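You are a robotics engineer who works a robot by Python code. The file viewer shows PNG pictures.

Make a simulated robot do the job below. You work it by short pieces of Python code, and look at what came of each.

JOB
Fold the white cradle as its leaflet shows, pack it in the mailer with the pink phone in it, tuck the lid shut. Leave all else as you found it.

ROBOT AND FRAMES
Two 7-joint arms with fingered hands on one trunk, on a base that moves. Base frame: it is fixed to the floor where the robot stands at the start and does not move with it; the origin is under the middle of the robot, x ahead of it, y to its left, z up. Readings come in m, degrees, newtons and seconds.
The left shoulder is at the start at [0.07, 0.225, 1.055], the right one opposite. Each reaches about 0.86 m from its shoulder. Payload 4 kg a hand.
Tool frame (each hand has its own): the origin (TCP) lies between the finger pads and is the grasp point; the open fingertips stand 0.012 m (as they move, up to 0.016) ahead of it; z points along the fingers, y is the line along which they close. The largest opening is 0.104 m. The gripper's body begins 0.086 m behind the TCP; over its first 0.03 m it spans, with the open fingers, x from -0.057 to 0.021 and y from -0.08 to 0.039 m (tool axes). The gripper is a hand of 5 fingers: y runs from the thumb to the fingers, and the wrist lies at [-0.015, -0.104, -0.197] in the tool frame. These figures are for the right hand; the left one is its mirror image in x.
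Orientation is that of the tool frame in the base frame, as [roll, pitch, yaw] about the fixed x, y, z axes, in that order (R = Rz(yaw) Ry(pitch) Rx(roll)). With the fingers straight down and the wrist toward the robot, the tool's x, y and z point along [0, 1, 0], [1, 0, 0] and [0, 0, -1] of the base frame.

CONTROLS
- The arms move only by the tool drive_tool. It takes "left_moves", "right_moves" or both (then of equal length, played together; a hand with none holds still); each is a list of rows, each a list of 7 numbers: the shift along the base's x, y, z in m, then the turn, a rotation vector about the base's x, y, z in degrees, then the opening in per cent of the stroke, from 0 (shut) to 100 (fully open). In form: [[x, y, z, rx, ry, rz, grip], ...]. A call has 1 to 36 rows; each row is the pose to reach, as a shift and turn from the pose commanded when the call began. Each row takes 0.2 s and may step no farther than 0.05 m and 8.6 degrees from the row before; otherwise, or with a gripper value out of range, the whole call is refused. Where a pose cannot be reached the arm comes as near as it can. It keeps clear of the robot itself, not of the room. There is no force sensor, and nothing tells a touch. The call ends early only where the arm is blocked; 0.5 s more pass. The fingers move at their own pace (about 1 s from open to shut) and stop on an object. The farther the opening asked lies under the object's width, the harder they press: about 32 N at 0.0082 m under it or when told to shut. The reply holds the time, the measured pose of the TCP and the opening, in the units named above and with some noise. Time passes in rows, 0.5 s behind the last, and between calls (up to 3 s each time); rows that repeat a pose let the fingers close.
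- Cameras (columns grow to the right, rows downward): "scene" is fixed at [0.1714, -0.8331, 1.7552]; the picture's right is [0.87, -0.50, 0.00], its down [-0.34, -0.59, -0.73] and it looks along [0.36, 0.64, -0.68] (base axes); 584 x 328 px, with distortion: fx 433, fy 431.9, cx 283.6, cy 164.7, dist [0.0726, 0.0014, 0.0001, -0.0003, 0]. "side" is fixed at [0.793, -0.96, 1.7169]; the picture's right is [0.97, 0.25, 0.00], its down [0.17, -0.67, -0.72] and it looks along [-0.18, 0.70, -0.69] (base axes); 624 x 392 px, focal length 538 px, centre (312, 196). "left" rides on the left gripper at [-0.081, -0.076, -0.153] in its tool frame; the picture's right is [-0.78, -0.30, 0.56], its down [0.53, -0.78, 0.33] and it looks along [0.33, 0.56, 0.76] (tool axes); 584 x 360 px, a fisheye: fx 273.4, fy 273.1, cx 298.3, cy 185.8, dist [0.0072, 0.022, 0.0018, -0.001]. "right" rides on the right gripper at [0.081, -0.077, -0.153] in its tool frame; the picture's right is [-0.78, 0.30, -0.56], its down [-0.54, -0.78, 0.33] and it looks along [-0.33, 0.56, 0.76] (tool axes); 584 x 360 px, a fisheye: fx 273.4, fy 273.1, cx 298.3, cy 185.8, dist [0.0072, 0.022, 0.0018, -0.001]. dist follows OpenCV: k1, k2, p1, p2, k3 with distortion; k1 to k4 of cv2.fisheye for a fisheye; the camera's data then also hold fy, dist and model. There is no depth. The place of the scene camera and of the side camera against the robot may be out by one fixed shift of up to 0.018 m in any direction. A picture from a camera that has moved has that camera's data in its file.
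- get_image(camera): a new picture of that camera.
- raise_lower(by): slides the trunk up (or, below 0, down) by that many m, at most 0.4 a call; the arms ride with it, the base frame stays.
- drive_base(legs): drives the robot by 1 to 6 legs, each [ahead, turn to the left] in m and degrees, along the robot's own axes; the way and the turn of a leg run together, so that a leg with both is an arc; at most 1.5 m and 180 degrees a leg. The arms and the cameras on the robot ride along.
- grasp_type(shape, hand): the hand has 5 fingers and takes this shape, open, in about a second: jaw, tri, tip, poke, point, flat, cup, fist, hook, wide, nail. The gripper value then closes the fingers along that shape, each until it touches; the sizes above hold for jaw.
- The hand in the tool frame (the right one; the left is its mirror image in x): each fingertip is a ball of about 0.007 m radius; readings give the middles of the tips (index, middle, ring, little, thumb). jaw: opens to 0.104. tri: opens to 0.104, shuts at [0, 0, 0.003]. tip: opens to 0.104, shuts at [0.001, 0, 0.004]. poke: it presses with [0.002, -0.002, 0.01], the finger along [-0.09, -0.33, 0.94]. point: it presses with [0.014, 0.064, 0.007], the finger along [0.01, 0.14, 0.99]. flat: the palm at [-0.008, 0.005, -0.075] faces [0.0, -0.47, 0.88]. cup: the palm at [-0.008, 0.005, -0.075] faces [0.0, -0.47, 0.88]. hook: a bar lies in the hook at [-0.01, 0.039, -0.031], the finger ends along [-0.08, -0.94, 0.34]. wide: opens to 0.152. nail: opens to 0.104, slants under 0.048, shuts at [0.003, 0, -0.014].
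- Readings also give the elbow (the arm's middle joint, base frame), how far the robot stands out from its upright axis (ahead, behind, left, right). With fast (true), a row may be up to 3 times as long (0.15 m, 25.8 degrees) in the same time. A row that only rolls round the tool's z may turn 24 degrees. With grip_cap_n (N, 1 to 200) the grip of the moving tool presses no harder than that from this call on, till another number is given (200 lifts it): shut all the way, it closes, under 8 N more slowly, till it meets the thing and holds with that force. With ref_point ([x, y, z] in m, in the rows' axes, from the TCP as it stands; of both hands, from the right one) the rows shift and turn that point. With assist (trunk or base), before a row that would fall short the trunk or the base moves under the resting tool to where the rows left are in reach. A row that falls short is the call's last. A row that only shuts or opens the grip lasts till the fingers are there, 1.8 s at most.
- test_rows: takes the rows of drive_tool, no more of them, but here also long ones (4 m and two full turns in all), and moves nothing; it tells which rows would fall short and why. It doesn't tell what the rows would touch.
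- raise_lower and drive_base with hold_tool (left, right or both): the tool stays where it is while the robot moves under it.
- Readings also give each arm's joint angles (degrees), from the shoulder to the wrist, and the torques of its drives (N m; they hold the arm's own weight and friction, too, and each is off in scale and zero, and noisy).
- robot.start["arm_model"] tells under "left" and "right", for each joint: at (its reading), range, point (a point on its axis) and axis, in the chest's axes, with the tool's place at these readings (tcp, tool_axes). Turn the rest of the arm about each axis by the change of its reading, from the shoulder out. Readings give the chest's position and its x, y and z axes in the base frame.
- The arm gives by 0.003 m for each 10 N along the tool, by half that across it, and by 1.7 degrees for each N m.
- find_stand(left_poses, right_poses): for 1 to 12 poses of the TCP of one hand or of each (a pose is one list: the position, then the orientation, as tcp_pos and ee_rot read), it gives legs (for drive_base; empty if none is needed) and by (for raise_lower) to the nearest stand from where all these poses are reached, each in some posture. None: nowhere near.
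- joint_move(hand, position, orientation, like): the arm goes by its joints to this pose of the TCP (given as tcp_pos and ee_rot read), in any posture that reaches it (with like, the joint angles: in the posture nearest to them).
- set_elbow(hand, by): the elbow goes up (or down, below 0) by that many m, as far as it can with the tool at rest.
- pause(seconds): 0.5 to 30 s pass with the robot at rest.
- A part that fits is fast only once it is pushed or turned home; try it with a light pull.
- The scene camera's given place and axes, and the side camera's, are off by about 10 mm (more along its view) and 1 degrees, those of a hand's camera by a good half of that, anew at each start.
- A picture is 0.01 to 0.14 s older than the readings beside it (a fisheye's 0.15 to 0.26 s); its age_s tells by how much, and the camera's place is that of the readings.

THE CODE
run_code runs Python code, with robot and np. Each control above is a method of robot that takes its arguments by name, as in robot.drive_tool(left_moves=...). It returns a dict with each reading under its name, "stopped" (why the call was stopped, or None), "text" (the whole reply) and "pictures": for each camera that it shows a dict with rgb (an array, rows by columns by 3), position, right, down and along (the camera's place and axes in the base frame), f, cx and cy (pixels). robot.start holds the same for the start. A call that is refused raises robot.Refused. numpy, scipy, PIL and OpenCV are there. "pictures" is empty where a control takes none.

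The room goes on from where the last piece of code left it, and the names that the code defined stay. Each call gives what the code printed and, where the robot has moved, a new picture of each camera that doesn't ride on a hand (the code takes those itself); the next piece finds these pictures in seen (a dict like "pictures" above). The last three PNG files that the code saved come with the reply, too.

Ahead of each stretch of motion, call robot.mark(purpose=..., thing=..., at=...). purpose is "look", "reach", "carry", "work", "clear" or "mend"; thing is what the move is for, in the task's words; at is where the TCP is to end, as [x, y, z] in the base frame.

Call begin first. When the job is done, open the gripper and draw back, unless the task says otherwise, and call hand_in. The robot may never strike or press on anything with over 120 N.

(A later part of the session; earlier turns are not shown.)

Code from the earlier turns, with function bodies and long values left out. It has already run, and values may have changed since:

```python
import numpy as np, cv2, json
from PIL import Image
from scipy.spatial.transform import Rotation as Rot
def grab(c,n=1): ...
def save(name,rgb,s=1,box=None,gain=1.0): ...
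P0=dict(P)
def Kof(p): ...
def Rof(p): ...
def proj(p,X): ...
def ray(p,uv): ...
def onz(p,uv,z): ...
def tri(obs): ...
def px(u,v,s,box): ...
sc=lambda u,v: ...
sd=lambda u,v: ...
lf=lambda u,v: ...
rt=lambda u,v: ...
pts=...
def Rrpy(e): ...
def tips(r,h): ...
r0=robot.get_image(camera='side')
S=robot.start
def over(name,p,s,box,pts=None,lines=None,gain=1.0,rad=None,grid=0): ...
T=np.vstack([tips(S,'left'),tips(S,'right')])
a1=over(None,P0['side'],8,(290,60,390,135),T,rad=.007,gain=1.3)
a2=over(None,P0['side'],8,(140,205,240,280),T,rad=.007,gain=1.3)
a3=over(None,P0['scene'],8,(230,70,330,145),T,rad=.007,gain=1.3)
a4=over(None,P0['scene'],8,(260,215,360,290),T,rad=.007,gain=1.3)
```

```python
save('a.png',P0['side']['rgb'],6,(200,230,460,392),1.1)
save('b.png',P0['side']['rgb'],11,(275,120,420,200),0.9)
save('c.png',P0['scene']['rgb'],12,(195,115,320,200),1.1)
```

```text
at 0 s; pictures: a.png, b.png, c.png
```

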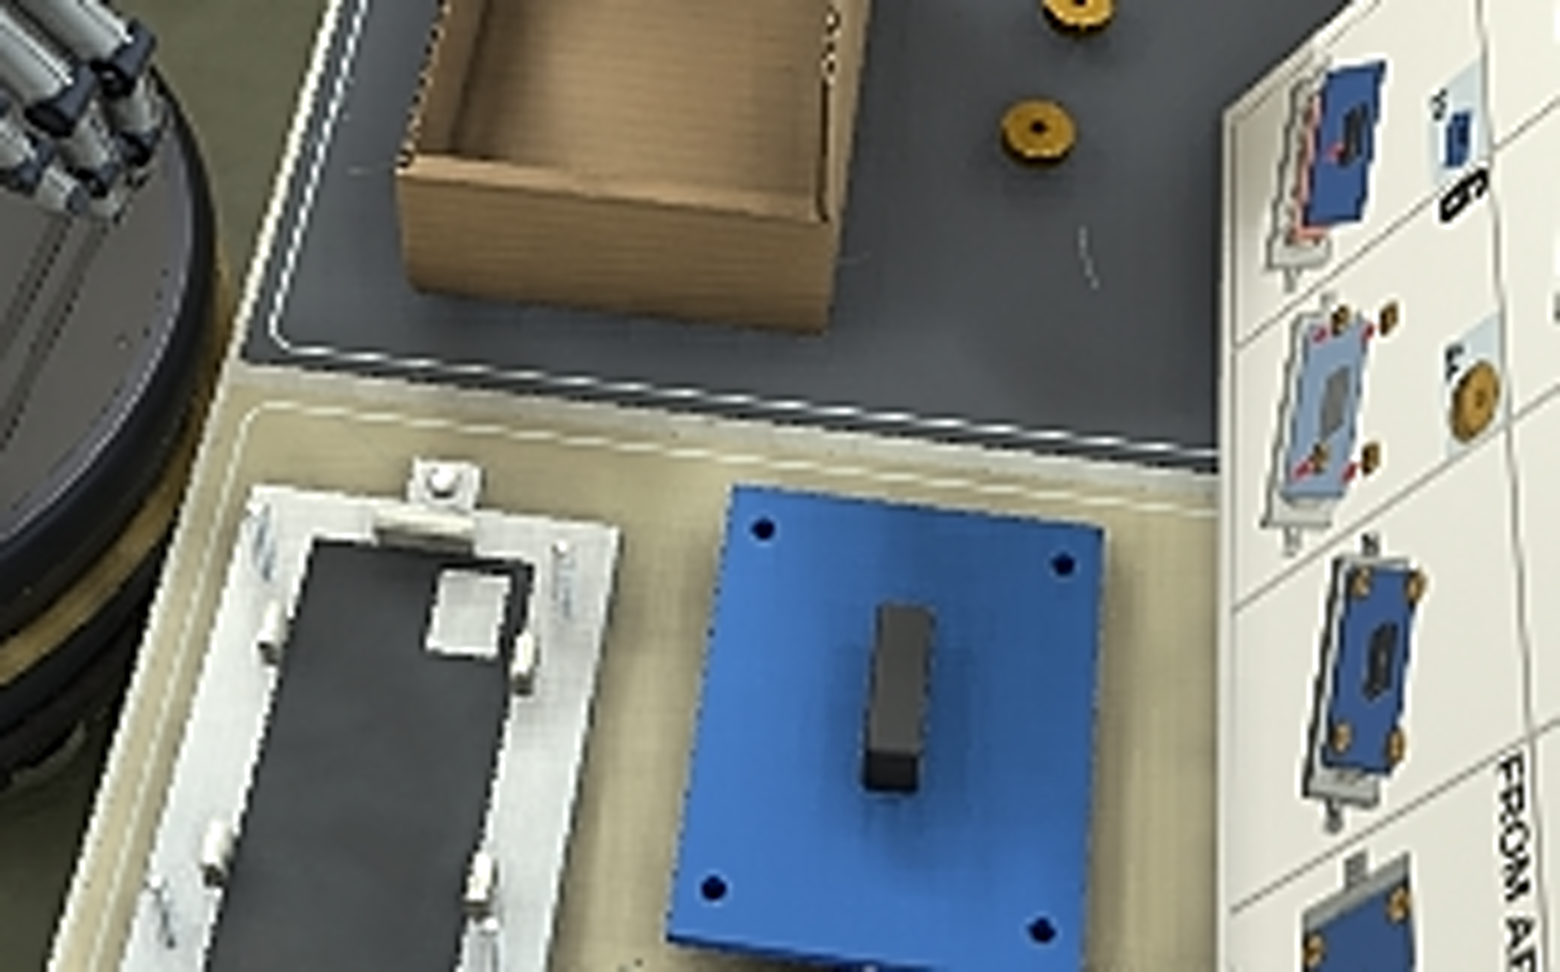

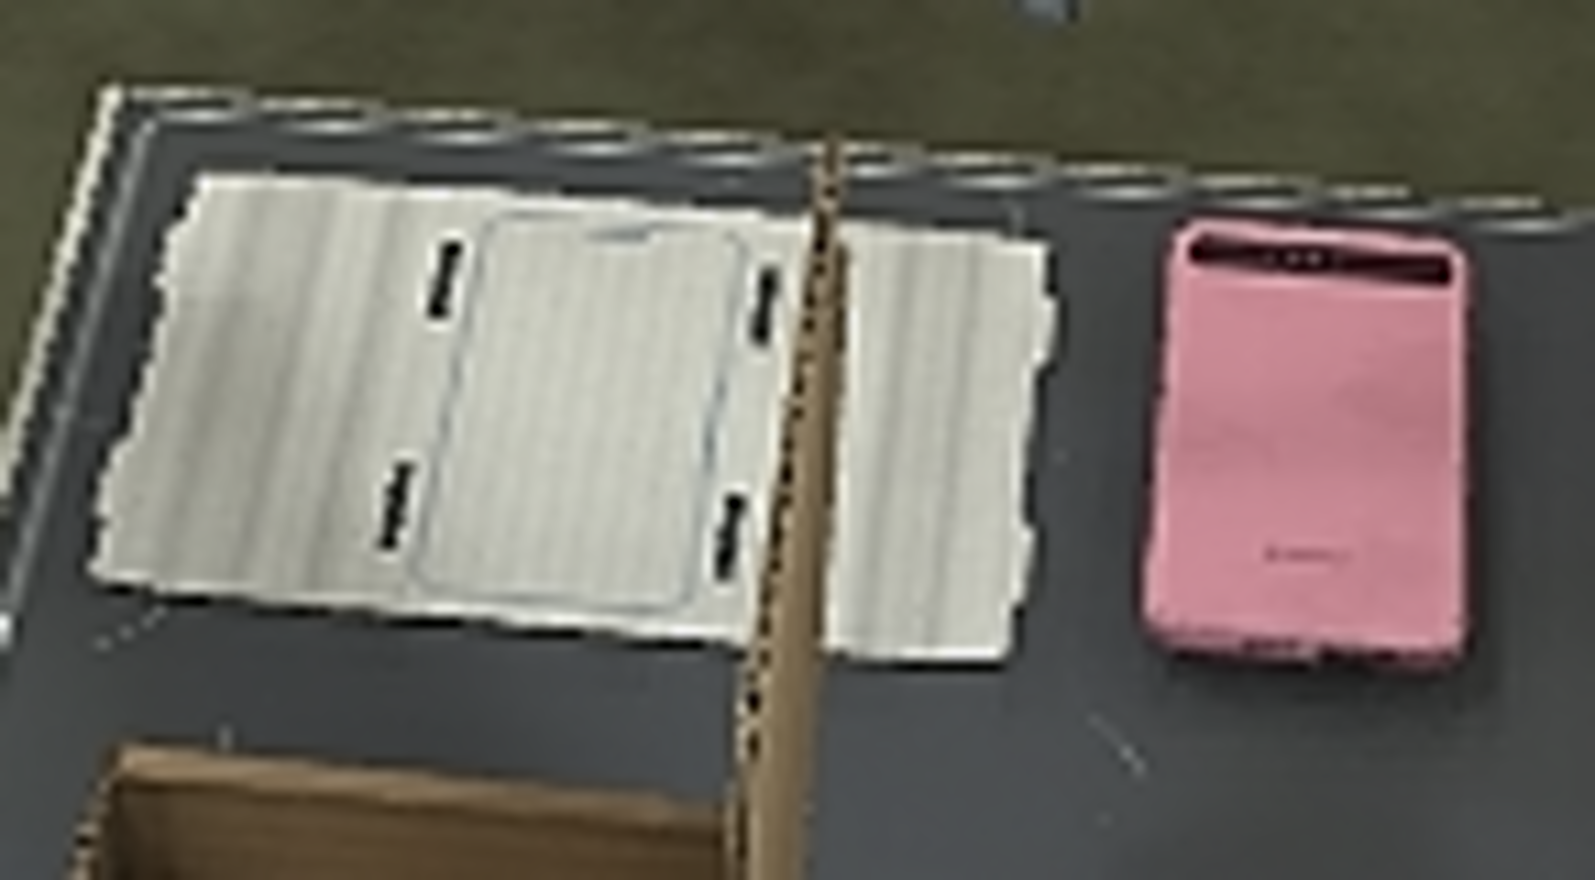

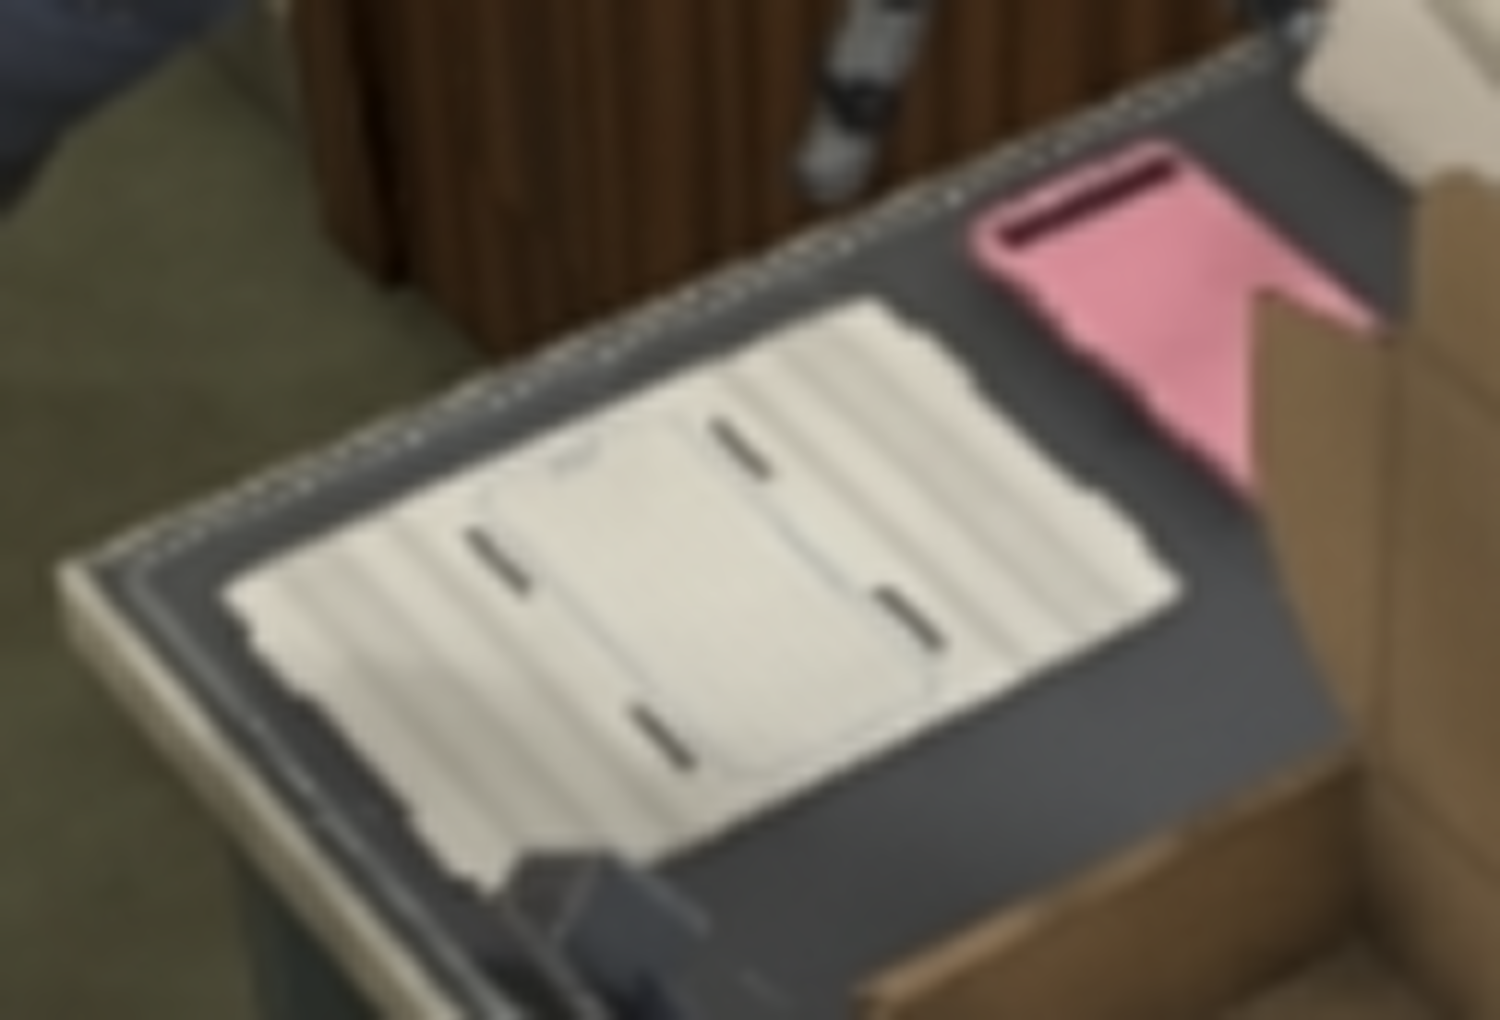

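```python
from scipy.optimize import least_squares
CAMS=['scene','side','left','right']
for c in CAMS: P0[c]['cam']=c
corr={c:np.zeros(6) for c in CAMS}
def fix(p,cr=None):
    c=(cr or corr)[p['cam']]; R=Rof(p)
    R2=Rot.from_rotvec(c[:3]).as_matrix()@R
    q=dict(p); q['position']=p['position']+R.T@c[3:]; q['right'],q['down'],q['along']=R2
    return q
def O(p,s,box): return lambda u,v,sig=0.5:(p,px(u,v,s,box),sig)
sc1=O(P0['scene'],7,(190,45)); sc2=O(P0['scene'],6,(300,150)); sc3=O(P0['scene'],12,(195,115))
sd1=O(P0['side'],6,(260,70)); sd2=O(P0['side'],6,(200,230)); sd3=O(P0['side'],11,(275,120))
l0=O(P0['left'],2.5,(0,0)); l1=O(P0['left'],6,(140,0)); l2=O(P0['left'],5,(260,120)); l3=O(P0['left'],7,(190,120))
r0_=O(P0['right'],2.5,(0,0)); r2=O(P0['right'],4.5,(0,0)); r3=O(P0['right'],7,(240,130))
PTS={
'cr NL':[sc3(220,592),sd3(198,175)],
'cr FL':[sc3(868,295),sd3(1048,242)],
'cr FR':[sc3(1185,590),sd3(1007,660),l2(424,584),r2(327,12)],
'cr NR':[sc3(487,895,1),sd3(88,578)],
'slot NL':[sc3(498,562),sd3(445,279),l2(319,1175)],
'slot NR':[sc3(662,738),sd3(395,505),l2(556,1061)],
'slot FL':[sc3(740,449),sd3(765,306)],
'slot FR':[sc3(909,618),sd3(728,537),l2(434,827)],
'box FL top':[sc1(538,1072,1),sd1(155,708,1),l2(1143,893,1),r2(188,310,1)],
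'box FR bot':[sd2(412,290,1),r2(772,752,1),sc2(75,675,1)],
'box BR bot':[sd2(828,332,1),sc2(328,515,1.5)],
'ear L tip':[sc1(768,657,1),l2(463,322,1)],
'ear R tip':[sc2(438,305,1),r2(1305,158,1),l0(1415,17,1.5)],
'lid L':[sc1(858,683,1),l2(688,35,1)],
'lid R':[sc1(1178,946,1),l0(1355,30,1)],
'h1':[sc2(447,648),sd2(763,528),r2(1156,562)],
'h2':[sc2(608,542),sd2(1063,564),r2(1226,403),l0(1420,216,1)],
'h3':[sc2(835,743),sd2(1042,931),r2(1457,556)],
'h4':[sc2(672,864),sd2(713,888)],
'mat c':[sc2(28,802),sd2(240,362),r2(804,962)],
'jig1':[sc2(152,866),sd2(252,486),r2(1004,972)],
'jig2':[sc2(372,712),sd2(618,527),r2(1125,665)],
'leaf TL':[sc1(1020,62),sd1(1441,30),l1(40,765)],
'leaf TR':[sc1(1505,358),sd1(1550,540)],
'leaf BR':[sc1(1208,882),l1(1384,677)],
'leaf BL':[sc1(793,540),sd1(1014,455)],
'leaf x':[sc1(1174,527),sd1(1226,590),l1(838,605)],
'sp BR':[sc2(1115,860),r0_(890,330)],
'sp TR':[sc2(1610,243),r0_(1098,85)],
'sp nut':[sc2(818,268),sd2(1476,402),r2(1400,116)],
'logo':[sd3(1307,554),l2(245,462)],
'scr1':[sd3(1118,745,1),l2(447,472,1)],
'scr2':[sd3(130,628,1),l2(881,982,1),r2(106,341,1)],
}
TL=tips(S,'left');TR=tips(S,'right')
s4=O(P0['side'],8,(290,60)); s5=O(P0['side'],8,(140,205)); c4=O(P0['scene'],8,(230,70)); c5=O(P0['scene'],8,(260,215))
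KNOWN=[(TL[0],l3(655,305,1)),(TL[1],l3(550,382,1)),(TL[2],l3(430,440,1)),(TL[4],l3(962,1310,1.5)),
(TR[0],r3(535,303,1)),(TR[1],r3(645,385,1)),(TR[2],r3(775,445,1)),(TR[4],r3(208,1425,1.5)),
(TL[4],s4(211,397,.7)),(TL[0],s4(638,475,1)),(TR[4],s5(143,268,1)),(TR[3],s5(572,462,1)),
(TL[4],c4(274,473,.7)),(TL[0],c4(586,380,1)),(TR[4],c5(160,498,.7)),(TR[3],c5(665,368,1.5))]
FLAT=['slot NL','slot NR','slot FL','slot FR','mat c','scr1','scr2','box FR bot','box BR bot']
def BA(verbose=True):
    global corr,X3
    names=list(PTS)
    x0=np.concatenate([corr[c] for c in CAMS]+[tri([(fix(p),uv) for p,uv,s in PTS[n]])[0] for n in names]+[[0.83]])
    def res(x):
        cr={c:x[6*i:6*i+6] for i,c in enumerate(CAMS)}; out=[]; cache={}
        def F(p):
            if id(p) not in cache: cache[id(p)]=fix(p,cr)
            return cache[id(p)]
        for j,n in enumerate(names):
            X=x[24+3*j:27+3*j]
            for p,uv,s in PTS[n]: out+=list((proj(F(p),X)[0]-uv)/s)
            if n in FLAT: out.append((X[2]-x[-1])/0.001)
        for X,(p,uv,s) in KNOWN: out+=list((proj(F(p),X)[0]-uv)/s)
        for c in CAMS:
            sr,sp=(np.radians(1),.014) if c in('scene','side') else (np.radians(.6),.006)
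            out+=list(cr[c][:3]/sr)+list(cr[c][3:]/sp)
        return np.array(out)
    r=least_squares(res,x0,loss='soft_l1',x_scale=0.01); x=r.x
    corr={c:x[6*i:6*i+6] for i,c in enumerate(CAMS)}
    X3={n:x[24+3*j:27+3*j] for j,n in enumerate(names)}
    cov=np.linalg.inv(r.jac.T@r.jac)
    print('cost',r.cost,'ztab',x[-1],np.sqrt(cov[-1,-1]))
    for c in CAMS: print(c,np.degrees(corr[c][:3]),corr[c][3:])
    if verbose:
        for j,n in enumerate(names): print(n,X3[n],np.sqrt(np.diag(cov)[24+3*j:27+3*j]),[list(np.round(proj(fix(p),X3[n])[0]-uv,1)) for p,uv,s in PTS[n]])
        for X,(p,uv,s) in KNOWN: print(p['cam'],np.round(proj(fix(p),X)[0]-uv,1),end='; ')
    return x[-1]
ZT=BA()
```

```text
cost 114.7722362300778 ztab 0.8016304506196869 0.0020749341492980887
scene [ 0.2912  1.1598 -0.17  ] [ 0.0027  0.0131 -0.0077]
side [ 0.5782 -0.1521 -0.3781] [-0.0068  0.0034  0.0146]
left [ 0.8726 -0.5562  0.4863] [-0.002   0.0034 -0.0054]
right [ 0.3637 -0.0648  0.1675] [-0.0025 -0.0053  0.0146]
cr NL [0.449  0.1616 0.8004] [0.0021 0.0047 0.0043] [[np.float64(0.0), np.float64(0.0)], [np.float64(0.0), np.float64(-0.0)]]
cr FL [0.6573 0.186  0.7998] [0.0021 0.0049 0.0043] [[np.float64(-0.0), np.float64(-0.0)], [np.float64(-0.0), np.float64(0.0)]]
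cr FR [0.674  0.0333 0.8009] [0.0017 0.002  0.0026] [[np.float64(0.1), np.float64(-0.2)], [np.float64(0.1), np.float64(0.1)], [np.float64(0.1), np.float64(0.2)], [np.float64(0.1), np.float64(-0.1)]]
cr NR [0.4624 0.0183 0.7947] [0.0024 0.0057 0.0058] [[np.float64(0.2), np.float64(2.6)], [np.float64(0.1), np.float64(-0.2)]]
slot NL [0.5178 0.1338 0.8017] [0.0019 0.0026 0.0023] [[np.float64(-0.0), np.float64(0.1)], [np.float64(-0.3), np.float64(0.2)], [np.float64(-0.2), np.float64(-0.1)]]
slot NR [0.5268 0.0503 0.8019] [0.0017 0.002  0.0023] [[np.float64(0.1), np.float64(0.1)], [np.float64(-0.1), np.float64(0.2)], [np.float64(-0.2), np.float64(-0.0)]]
slot FL [0.5954 0.1432 0.8016] [0.002  0.0029 0.0023] [[np.float64(0.0), np.float64(-0.1)], [np.float64(-0.1), np.float64(0.0)]]
slot FR [0.6043 0.059  0.8016] [0.0017 0.002  0.0022] [[np.float64(0.2), np.float64(-0.0)], [np.float64(0.1), np.float64(-0.0)], [np.float64(0.0), np.float64(0.1)]]
box FL top [ 0.5062 -0.1072  0.8646] [0.0014 0.0015 0.0022] [[np.float64(-0.2), np.float64(-0.4)], [np.float64(-1.0), np.float64(0.1)], [np.float64(-0.2), np.float64(-0.0)], [np.float64(0.3), np.float64(0.0)]]
box FR bot [ 0.529  -0.3144  0.8017] [0.0018 0.0014 0.0022] [[np.float64(0.2), np.float64(0.1)], [np.float64(-0.2), np.float64(0.1)], [np.float64(0.1), np.float64(0.2)]]
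box BR bot [ 0.6723 -0.2973  0.8017] [0.0024 0.0026 0.0023] [[np.float64(0.1), np.float64(0.1)], [np.float64(-0.4), np.float64(0.1)]]
ear L tip [ 0.647  -0.049   0.9773] [0.0032 0.0017 0.0055] [[np.float64(0.4), np.float64(-0.3)], [np.float64(0.1), np.float64(0.1)]]
ear R tip [ 0.6781 -0.3389  0.9772] [0.0024 0.0015 0.0023] [[np.float64(0.6), np.float64(0.8)], [np.float64(-0.7), np.float64(-0.3)], [np.float64(0.5), np.float64(-0.7)]]
lid L [ 0.6529 -0.1063  1.0038] [0.0029 0.0011 0.0042] [[np.float64(0.5), np.float64(-0.5)], [np.float64(0.1), np.float64(0.2)]]
lid R [ 0.6695 -0.2828  1.0027] [0.0022 0.0025 0.0028] [[np.float64(-0.7), np.float64(0.7)], [np.float64(-0.2), np.float64(-0.2)]]
h1 [ 0.6694 -0.3864  0.8141] [0.0017 0.0011 0.0021] [[np.float64(0.1), np.float64(-0.1)], [np.float64(-0.0), np.float64(-0.0)], [np.float64(-0.0), np.float64(0.1)]]
h2 [ 0.7646 -0.3759  0.8129] [0.0021 0.0013 0.0024] [[np.float64(-0.2), np.float64(0.0)], [np.float64(-0.1), np.float64(0.0)], [np.float64(-0.0), np.float64(0.2)], [np.float64(-46.1), np.float64(-32.3)]]
h3 [ 0.7786 -0.4987  0.8128] [0.0023 0.0014 0.0026] [[np.float64(0.1), np.float64(-0.1)], [np.float64(0.1), np.float64(-0.1)], [np.float64(0.0), np.float64(0.3)]]
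h4 [ 0.6827 -0.5098  0.8145] [0.002  0.0018 0.0031] [[np.float64(0.0), np.float64(0.1)], [np.float64(0.0), np.float64(-0.1)]]
mat c [ 0.4795 -0.3563  0.8011] [0.0014 0.0011 0.0021] [[np.float64(-0.1), np.float64(0.3)], [np.float64(-0.4), np.float64(-0.3)], [np.float64(0.2), np.float64(-0.4)]]
jig1 [ 0.505  -0.4093  0.8118] [0.0014 0.0011 0.0019] [[np.float64(-0.1), np.float64(-0.3)], [np.float64(0.3), np.float64(0.0)], [np.float64(0.1), np.float64(0.3)]]
jig2 [ 0.6239 -0.396   0.8125] [0.0016 0.0011 0.002 ] [[np.float64(0.3), np.float64(-0.1)], [np.float64(-0.0), np.float64(-0.1)], [np.float64(-0.1), np.float64(0.1)]]
leaf TL [0.9428 0.2219 1.0259] [0.0024 0.0029 0.0026] [[np.float64(-0.3), np.float64(-0.1)], [np.float64(0.1), np.float64(-0.0)], [np.float64(0.1), np.float64(-0.1)]]
leaf TR [ 0.9765 -0.0865  1.0264] [0.0026 0.0033 0.0034] [[np.float64(-0.0), np.float64(-0.1)], [np.float64(-0.0), np.float64(0.1)]]
leaf BR [ 0.8456 -0.1022  0.801 ] [0.0031 0.0021 0.0039] [[np.float64(0.2), np.float64(-0.3)], [np.float64(0.1), np.float64(0.1)]]
leaf BL [0.8117 0.2043 0.8023] [0.0025 0.0052 0.0045] [[np.float64(0.0), np.float64(0.1)], [np.float64(0.0), np.float64(-0.1)]]
leaf x [0.8926 0.0082 0.9066] [0.0021 0.002  0.0025] [[np.float64(-0.2), np.float64(0.6)], [np.float64(-0.0), np.float64(0.1)], [np.float64(-0.3), np.float64(-0.2)]]
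sp BR [ 0.8419 -0.5864  0.8027] [0.0032 0.0019 0.0035] [[np.float64(0.0), np.float64(-0.1)], [np.float64(-0.0), np.float64(0.1)]]
sp TR [ 0.9897 -0.5685  1.063 ] [0.0036 0.0017 0.0036] [[np.float64(0.0), np.float64(0.3)], [np.float64(0.0), np.float64(-0.4)]]
sp nut [ 0.8764 -0.3559  0.9112] [0.0023 0.0013 0.0026] [[np.float64(-0.1), np.float64(0.1)], [np.float64(-0.0), np.float64(0.1)], [np.float64(0.0), np.float64(-0.2)]]
logo [0.7354 0.0681 0.8164] [0.0019 0.0023 0.0029] [[np.float64(0.1), np.float64(-0.1)], [np.float64(0.1), np.float64(0.0)]]
scr1 [0.7026 0.0118 0.8016] [0.0022 0.0023 0.0023] [[np.float64(0.1), np.float64(-0.1)], [np.float64(0.1), np.float64(0.0)]]
scr2 [ 0.5098 -0.0409  0.8017] [0.0019 0.002  0.0022] [[np.float64(8.1), np.float64(11.9)], [np.float64(0.4), np.float64(0.9)], [np.float64(-0.2), np.float64(-0.5)]]
left [0.1 0.2]; left [ 0.9 -0.2]; left [0.4 0.1]; left [-1.  -0.1]; right [-0.3 -0.5]; right [0.2 0.1]; right [-0.7  0.2]; right [1.3 0. ]; side [ 0.3 -0.2]; side [-0.2 -0.6]; side [-0.1  0.5]; side [-0.4  0.4]; scene [-0.3 -0.6]; scene [-1.  -0.8]; scene [ 0.2 -0.4]; scene [-0.3  0.6];
at 0 s; pictures: none, as the robot has not moved
```

```python
PTS['h2']=PTS['h2'][:3]; PTS['scr2']=PTS['scr2'][1:]; del PTS['cr NR']
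ZT=BA(False)
_grab=grab
def grab(c,n=3):
    p=_grab(c,n); p['cam']=c; return p
def ortho(name,p,o,ex,ey,xr,yr,res=0.0002,gain=1.0,step=0.01,off=0):
    xs=np.arange(xr[0],xr[1],res); ys=np.arange(yr[1],yr[0],-res)
    XX,YY=np.meshgrid(xs,ys); W=np.array(o)+XX[...,None]*np.array(ex)+YY[...,None]*np.array(ey)
    U=proj(p,W.reshape(-1,3)).reshape(len(ys),len(xs),2).astype(np.float32)
    a=cv2.remap(p['rgb'].astype(np.float32),U[...,0],U[...,1],cv2.INTER_CUBIC)
    a=np.clip((a-off)*gain,0,255).astype(np.uint8).copy()
    for x in np.arange(np.ceil(xr[0]/step)*step,xr[1],step):
        u=int((x-xr[0])/res); cv2.line(a,(u,0),(u,10),(255,0,0),1); cv2.putText(a,'%d'%round(x*1000),(u-12,24),0,0.4,(255,255,0),1)
        for y in np.arange(np.ceil(yr[0]/step)*step,yr[1],step):
            v=int((yr[1]-y)/res); cv2.circle(a,(u,v),1,(255,0,0),-1)
    for y in np.arange(np.ceil(yr[0]/step)*step,yr[1],step):
        v=int((yr[1]-y)/res); cv2.putText(a,'%d'%round(y*1000),(2,v+4),0,0.4,(255,255,0),1)
    if name: Image.fromarray(a).save(name)
    return a
sl=[X3['slot '+k] for k in ['NL','NR','FL','FR']]
C0=np.mean(sl,0); d=(sl[2]+sl[3]-sl[0]-sl[1])/2; d2=(sl[0]+sl[2]-sl[1]-sl[3])/2
yaw0=(np.arctan2(d[1],d[0])+np.arctan2(-d2[0],d2[1]))/2
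print(C0,np.degrees(yaw0),np.linalg.norm(d),np.linalg.norm(d2))
ex=np.array([np.cos(yaw0),np.sin(yaw0),0]); ey=np.array([-ex[1],ex[0],0]); ez=np.array([0,0,1.])
ortho('a.png',fix(P0['left']),C0,ex,ey,(-.14,.14),(-.1,.1),gain=2,off=110)
ortho('b.png',fix(P0['scene']),C0,ex,ey,(-.14,.14),(-.1,.1),gain=2.2,off=110)
ortho('c.png',fix(P0['side']),C0,ex,ey,(-.14,.14),(-.1,.1),gain=1.8,off=110)
```

```text
cost 17.221449662044016 ztab 0.8008464615329814 0.0020477620115070495
scene [ 0.3604  1.1804 -0.1525] [ 0.003   0.0114 -0.0093]
side [ 0.6109 -0.054  -0.3615] [-0.0046  0.0028  0.0131]
left [ 0.8744 -0.5348  0.3396] [-0.0019  0.0034 -0.0057]
right [ 0.323  -0.0986  0.1971] [-0.0027 -0.0051  0.0145]
[0.5609 0.0974 0.8009] 6.275354737079128 0.07812788288950483 0.0845295210993736
at 0 s; pictures: a.png, b.png, c.png
```

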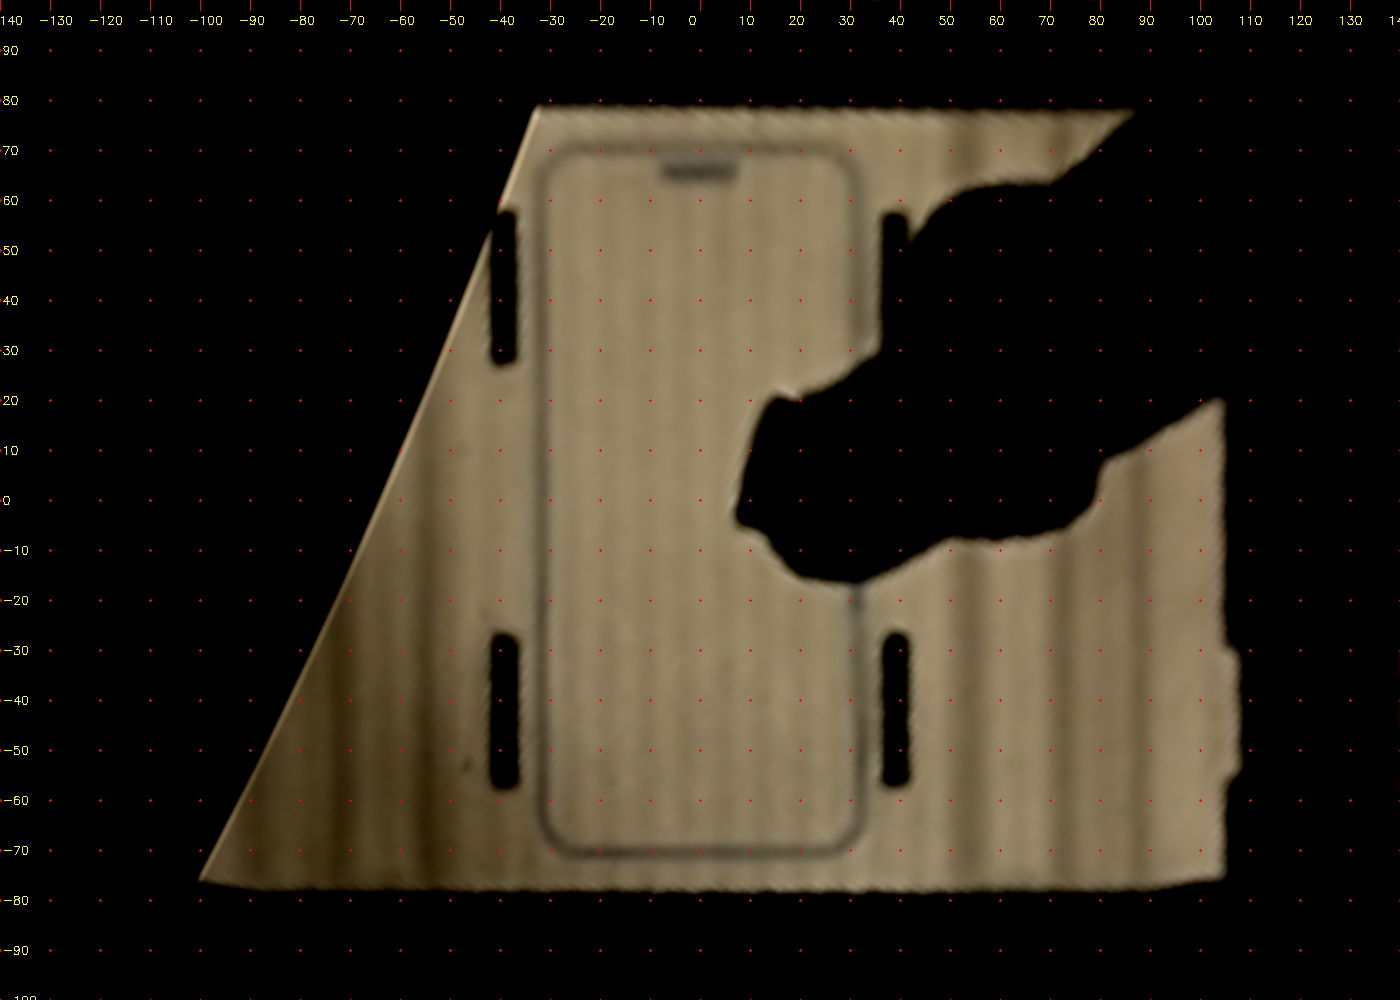

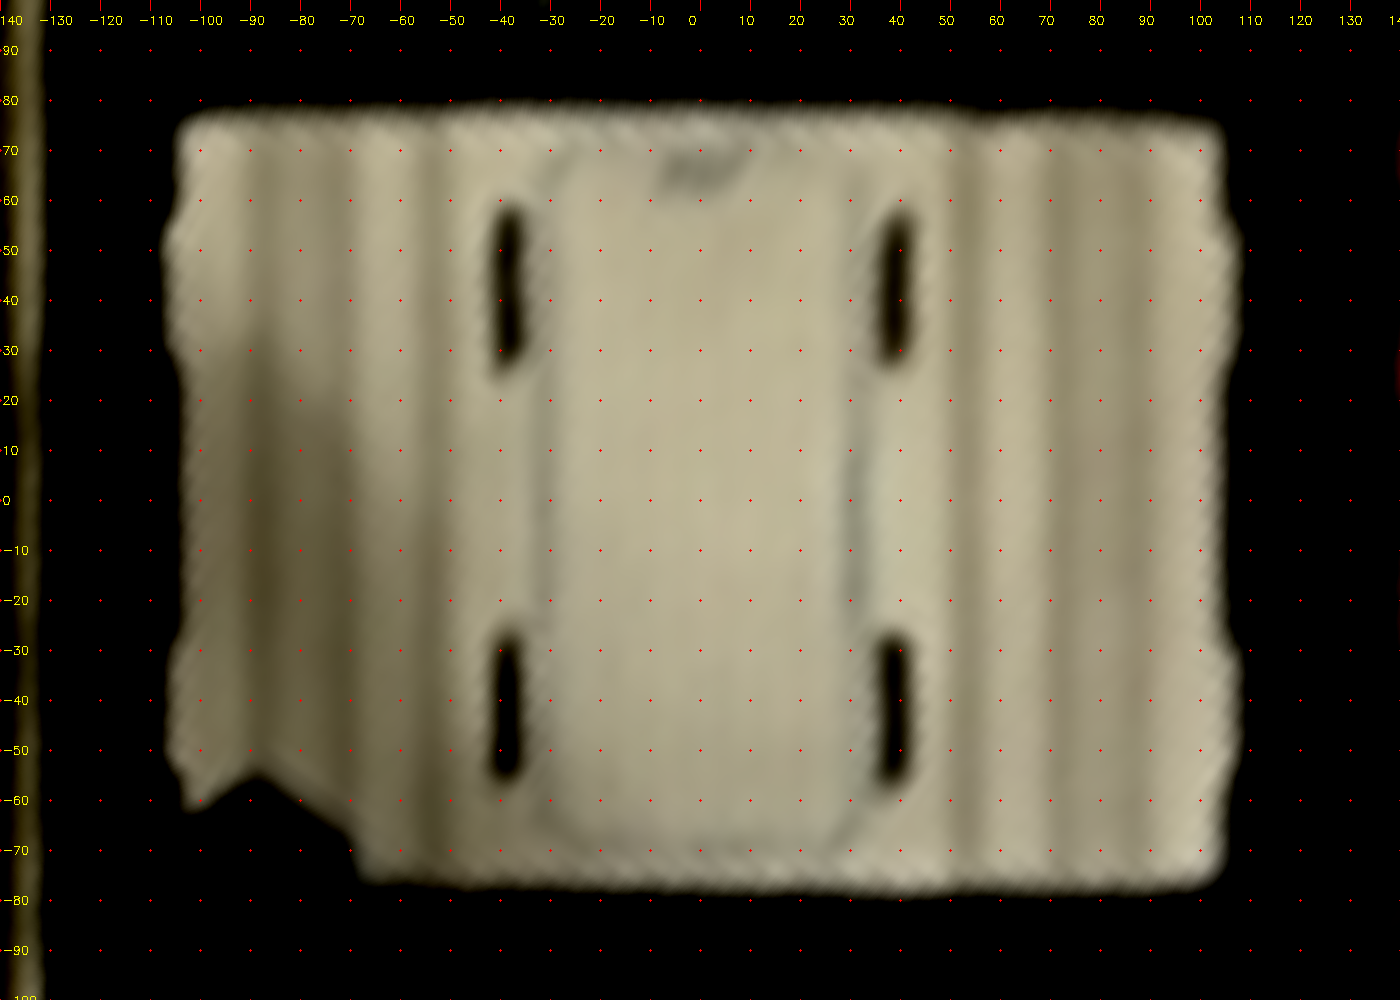

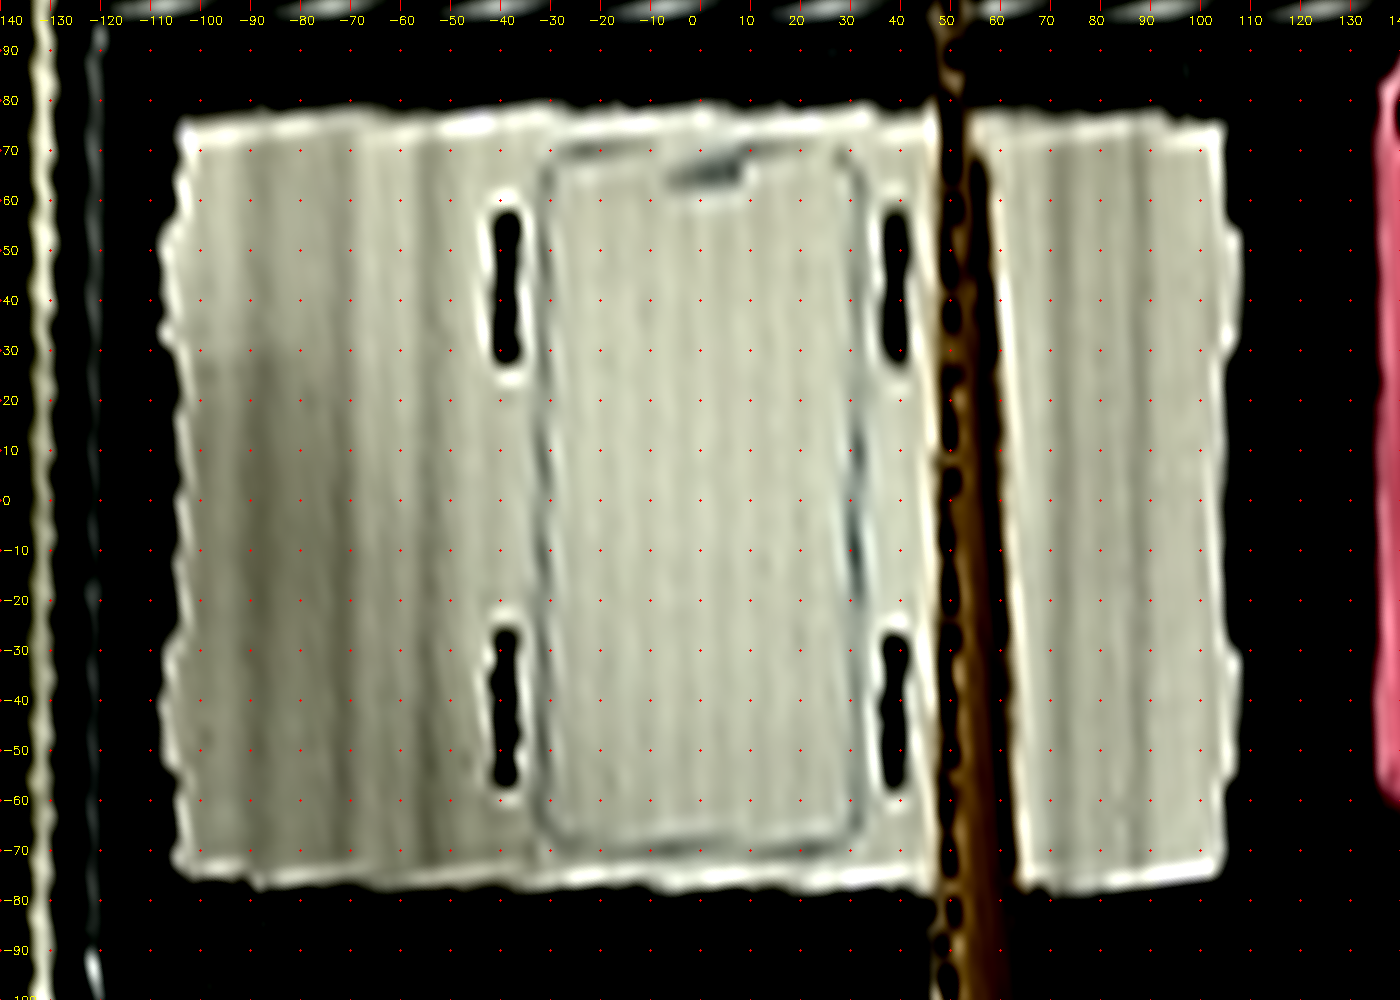

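```python
o=X3['leaf BL']; a=X3['leaf BR']-o; b=X3['leaf TL']-o
la,lb=np.linalg.norm(a),np.linalg.norm(b)
A1=ortho(None,fix(P0['left']),o,a/la,b/lb,(0,la),(0,lb),res=0.0002,gain=2,off=90,step=1)
A2=ortho(None,fix(P0['scene']),o,a/la,b/lb,(0,la),(0,lb),res=0.0002,gain=2,off=90,step=1)
Image.fromarray(A1).save('a.png');Image.fromarray(A2).save('b.png')
o=C0+ez*0.013
A=[ortho(None,fix(P0[c]),o,ex,ey,(.12,.22),(-.09,.11),res=0.0002) for c in ['left','scene','side']]
Image.fromarray(np.hstack(A)).save('c.png')
def cf(X): return np.round(np.array([ex,ey,ez])@(np.array(X)-C0)*1000,1)
for k in X3: print(k,cf(X3[k]))
```

```text
cr NL [-104.7   76.3   -0.7]
cr FL [105.2  77.8  -1.4]
cr FR [105.4 -75.7  -0.4]
slot NL [-38.9  42.1  -0. ]
slot NR [-39.2 -42.3   0.1]
slot FL [39.2 42.5 -0.1]
slot FR [ 39.  -42.2  -0. ]
box FL top [ -77.1 -197.1   63.4]
box FR bot [ -76.4 -405.7    0.1]
box BR bot [  68.  -404.2   -0.1]
ear L tip [  69.1 -155.   176.9]
ear R tip [  68.2 -446.4  176.6]
lid L [  68.6 -212.6  203.2]
lid R [  65.7 -389.8  201.6]
h1 [  55.5 -492.8   12.7]
h2 [ 151.7 -492.7   11.7]
h3 [ 152.  -616.6   11.6]
h4 [  55.3 -617.1   13. ]
mat c [-130.3 -442.1   -0.5]
jig1 [-110.7 -497.7   10.4]
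jig2 [   9.1 -497.4   11.2]
leaf TL [393.   81.3 225.5]
leaf TR [ 393.7 -227.7  225.3]
leaf BR [ 260.8 -229.7   -0.1]
leaf BL [260.9  79.1   1.1]
leaf x [ 320.1 -125.1  105.6]
sp BR [ 205.5 -710.8    1.4]
sp TR [ 354.5 -708.9  262.4]
sp nut [ 265.  -484.9  110.1]
logo [170.2 -48.   15.3]
scr1 [ 131.6 -100.2   -0.1]
scr2 [ -65.4 -131.5   -0.3]
at 0 s; pictures: a.png, b.png, c.png
```

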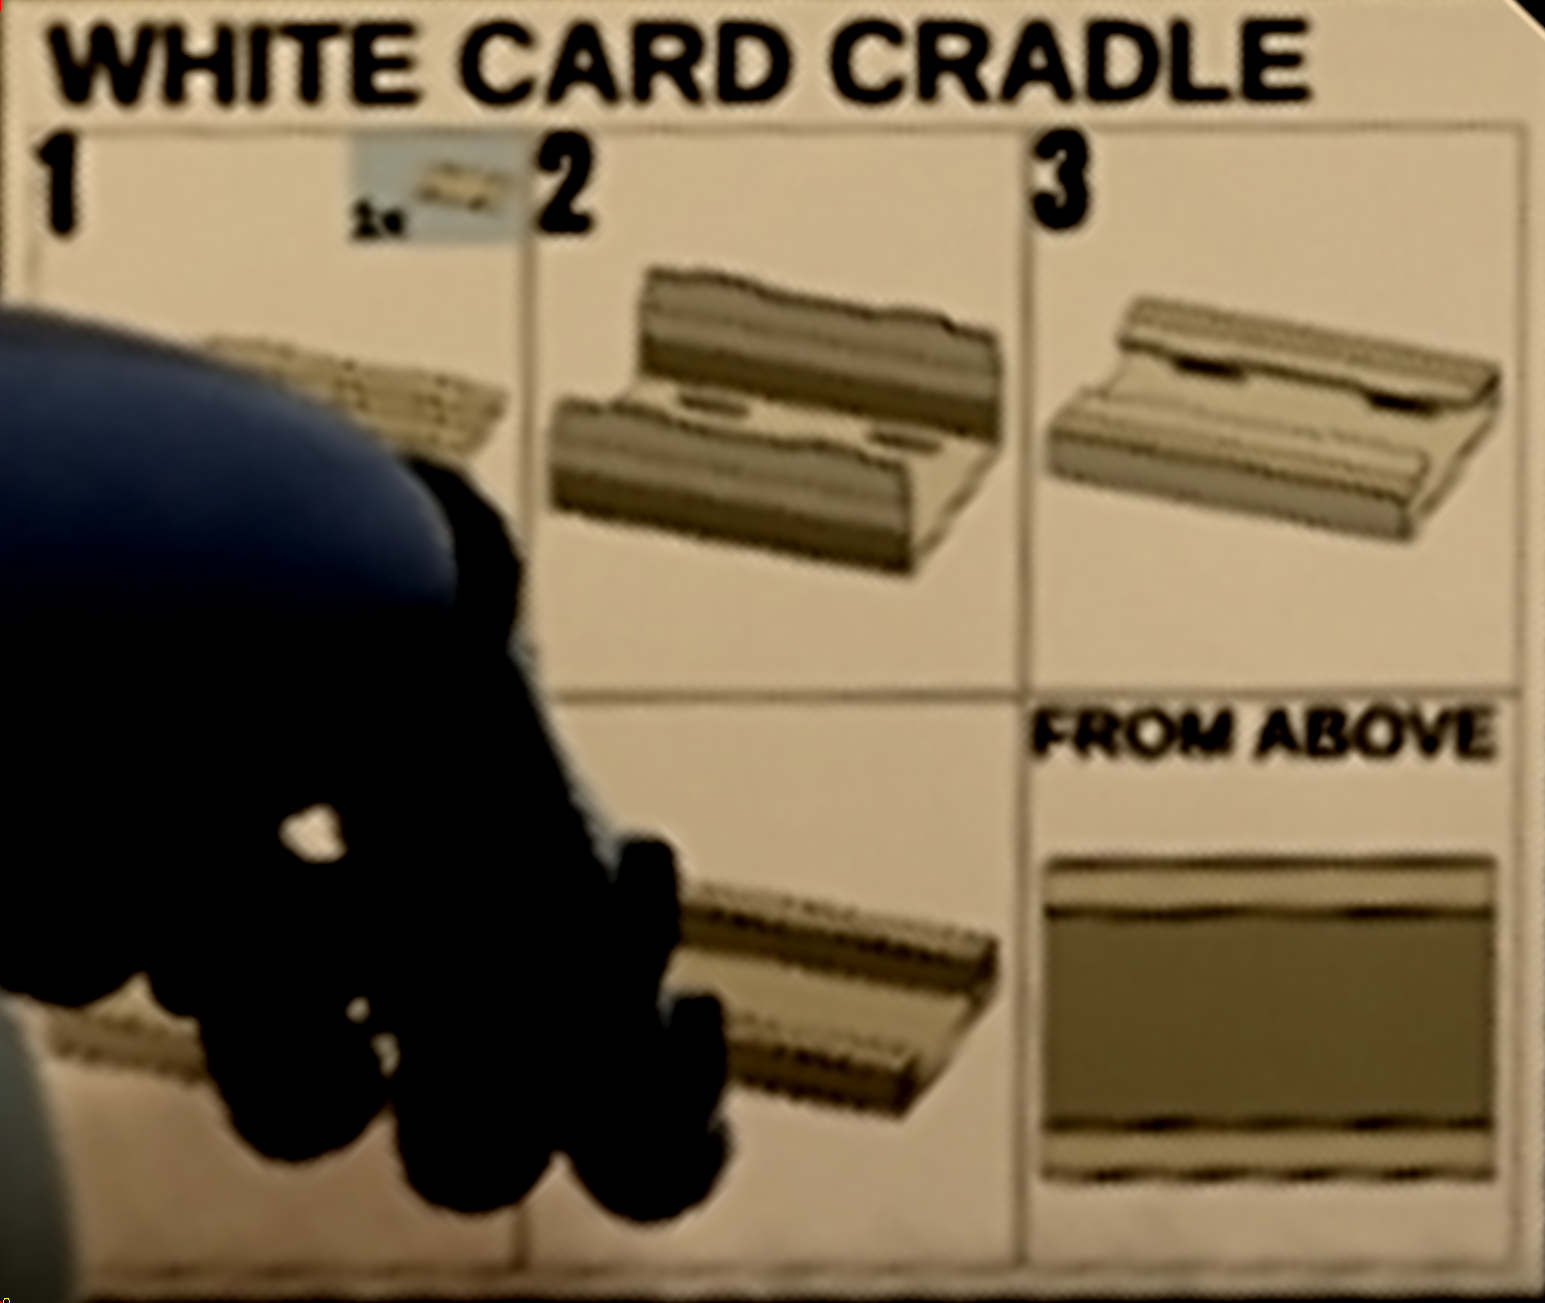

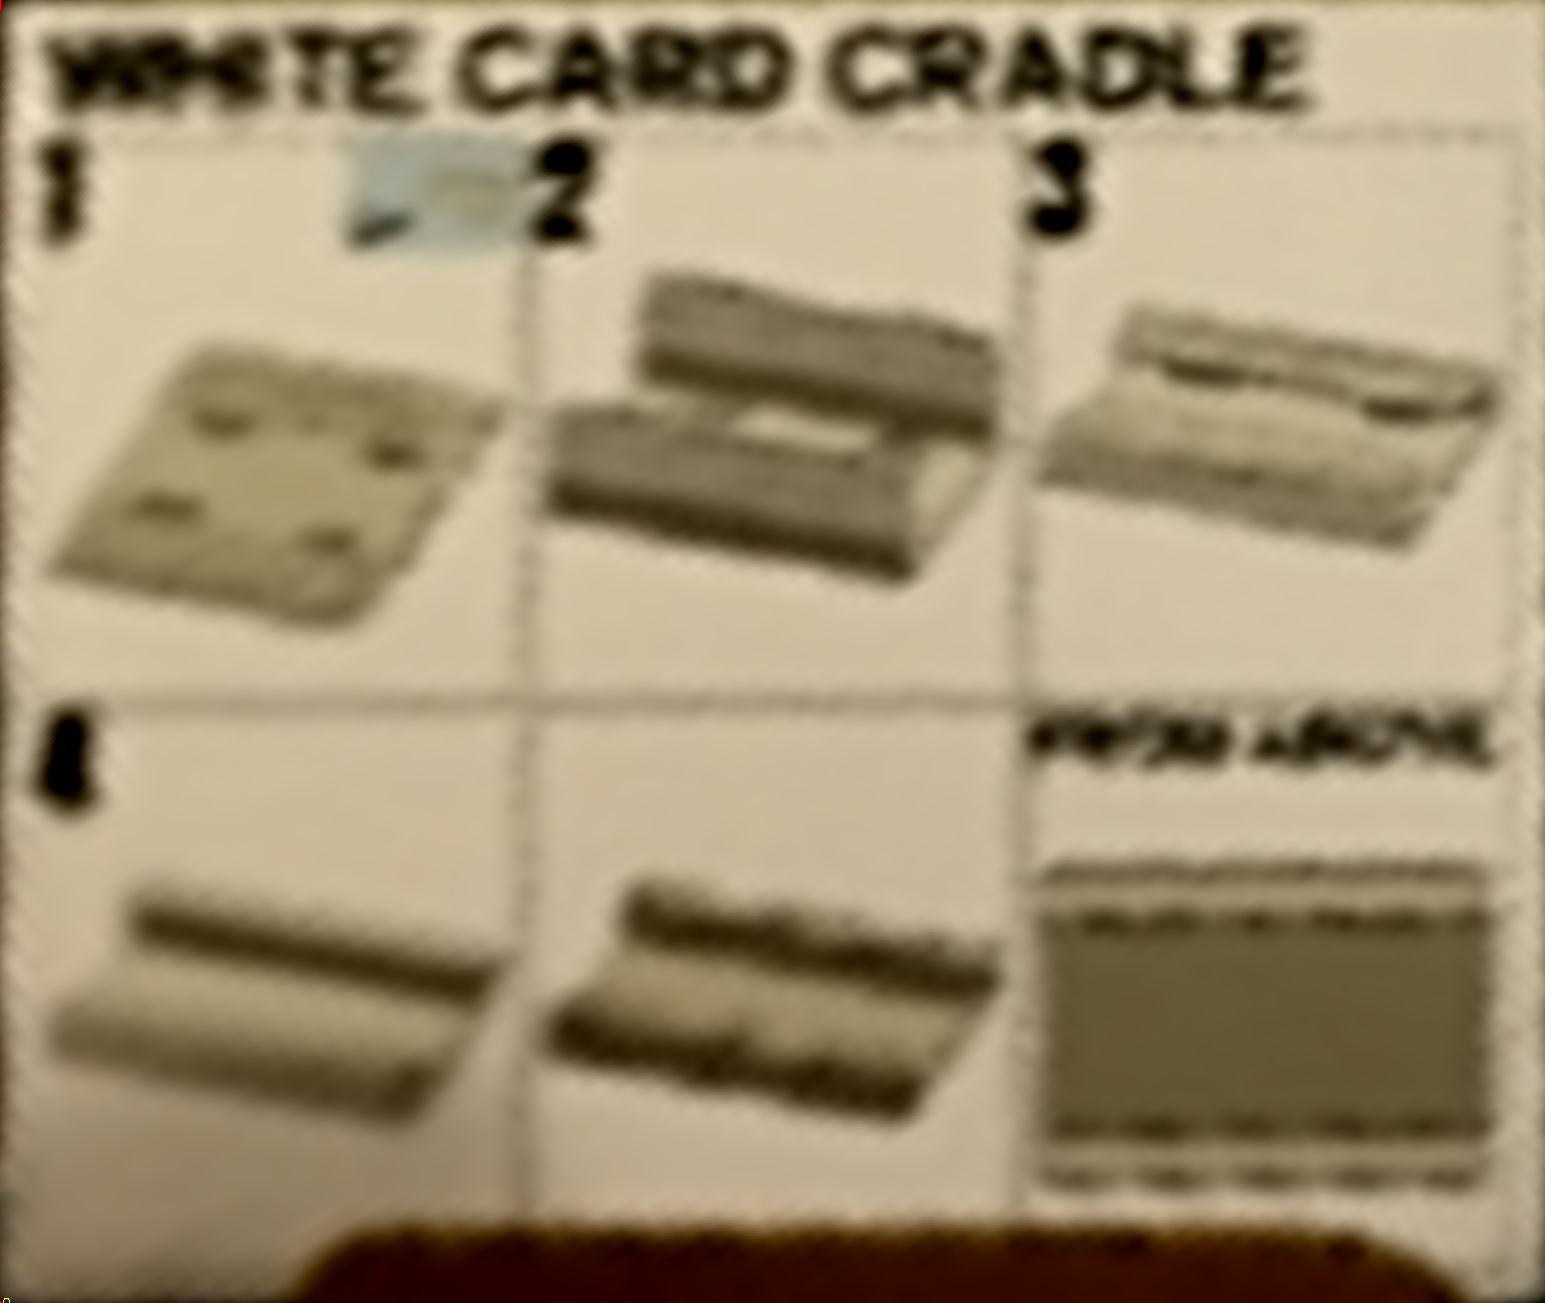

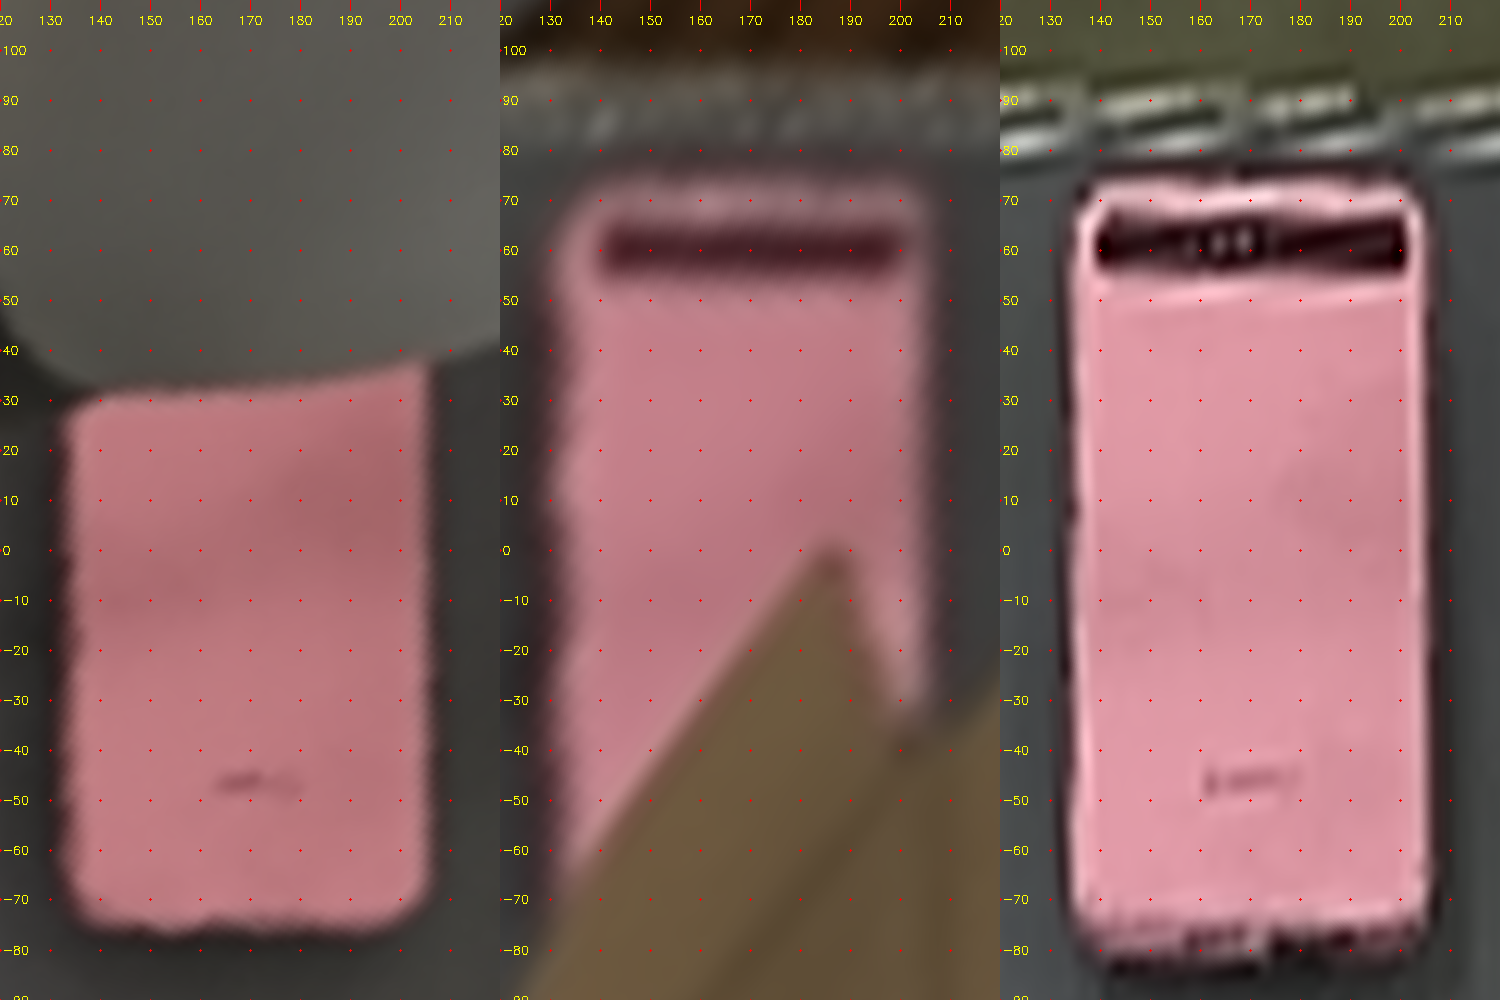

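```python
o=C0+ez*0.063
A=[ortho(None,fix(P0[c]),o,ex,ey,(-.1,.1),(-.43,-.17),res=0.00035,gain=1.4) for c in ['left','right','side']]
Image.fromarray(np.hstack(A)).save('a.png')
o=C0+ex*0.067-ey*0.301
A=[ortho(None,fix(P0[c]),o,-ey,ez,(-.17,.17),(0.0,.27),res=0.0004,gain=1.6,step=0.02) for c in ['left','right','scene']]
Image.fromarray(np.vstack([np.hstack(A[:2]),np.hstack([A[2],A[2]*0])])).save('b.png')
A=[ortho(None,fix(P0[c]),C0,ex,ey,(-.17,.3),(-.5,.14),res=0.0006,gain=1.1,step=0.02) for c in ['scene','side']]
Image.fromarray(np.hstack(A)).save('c.png')
```

```text
at 0 s; pictures: a.png, b.png, c.png
```

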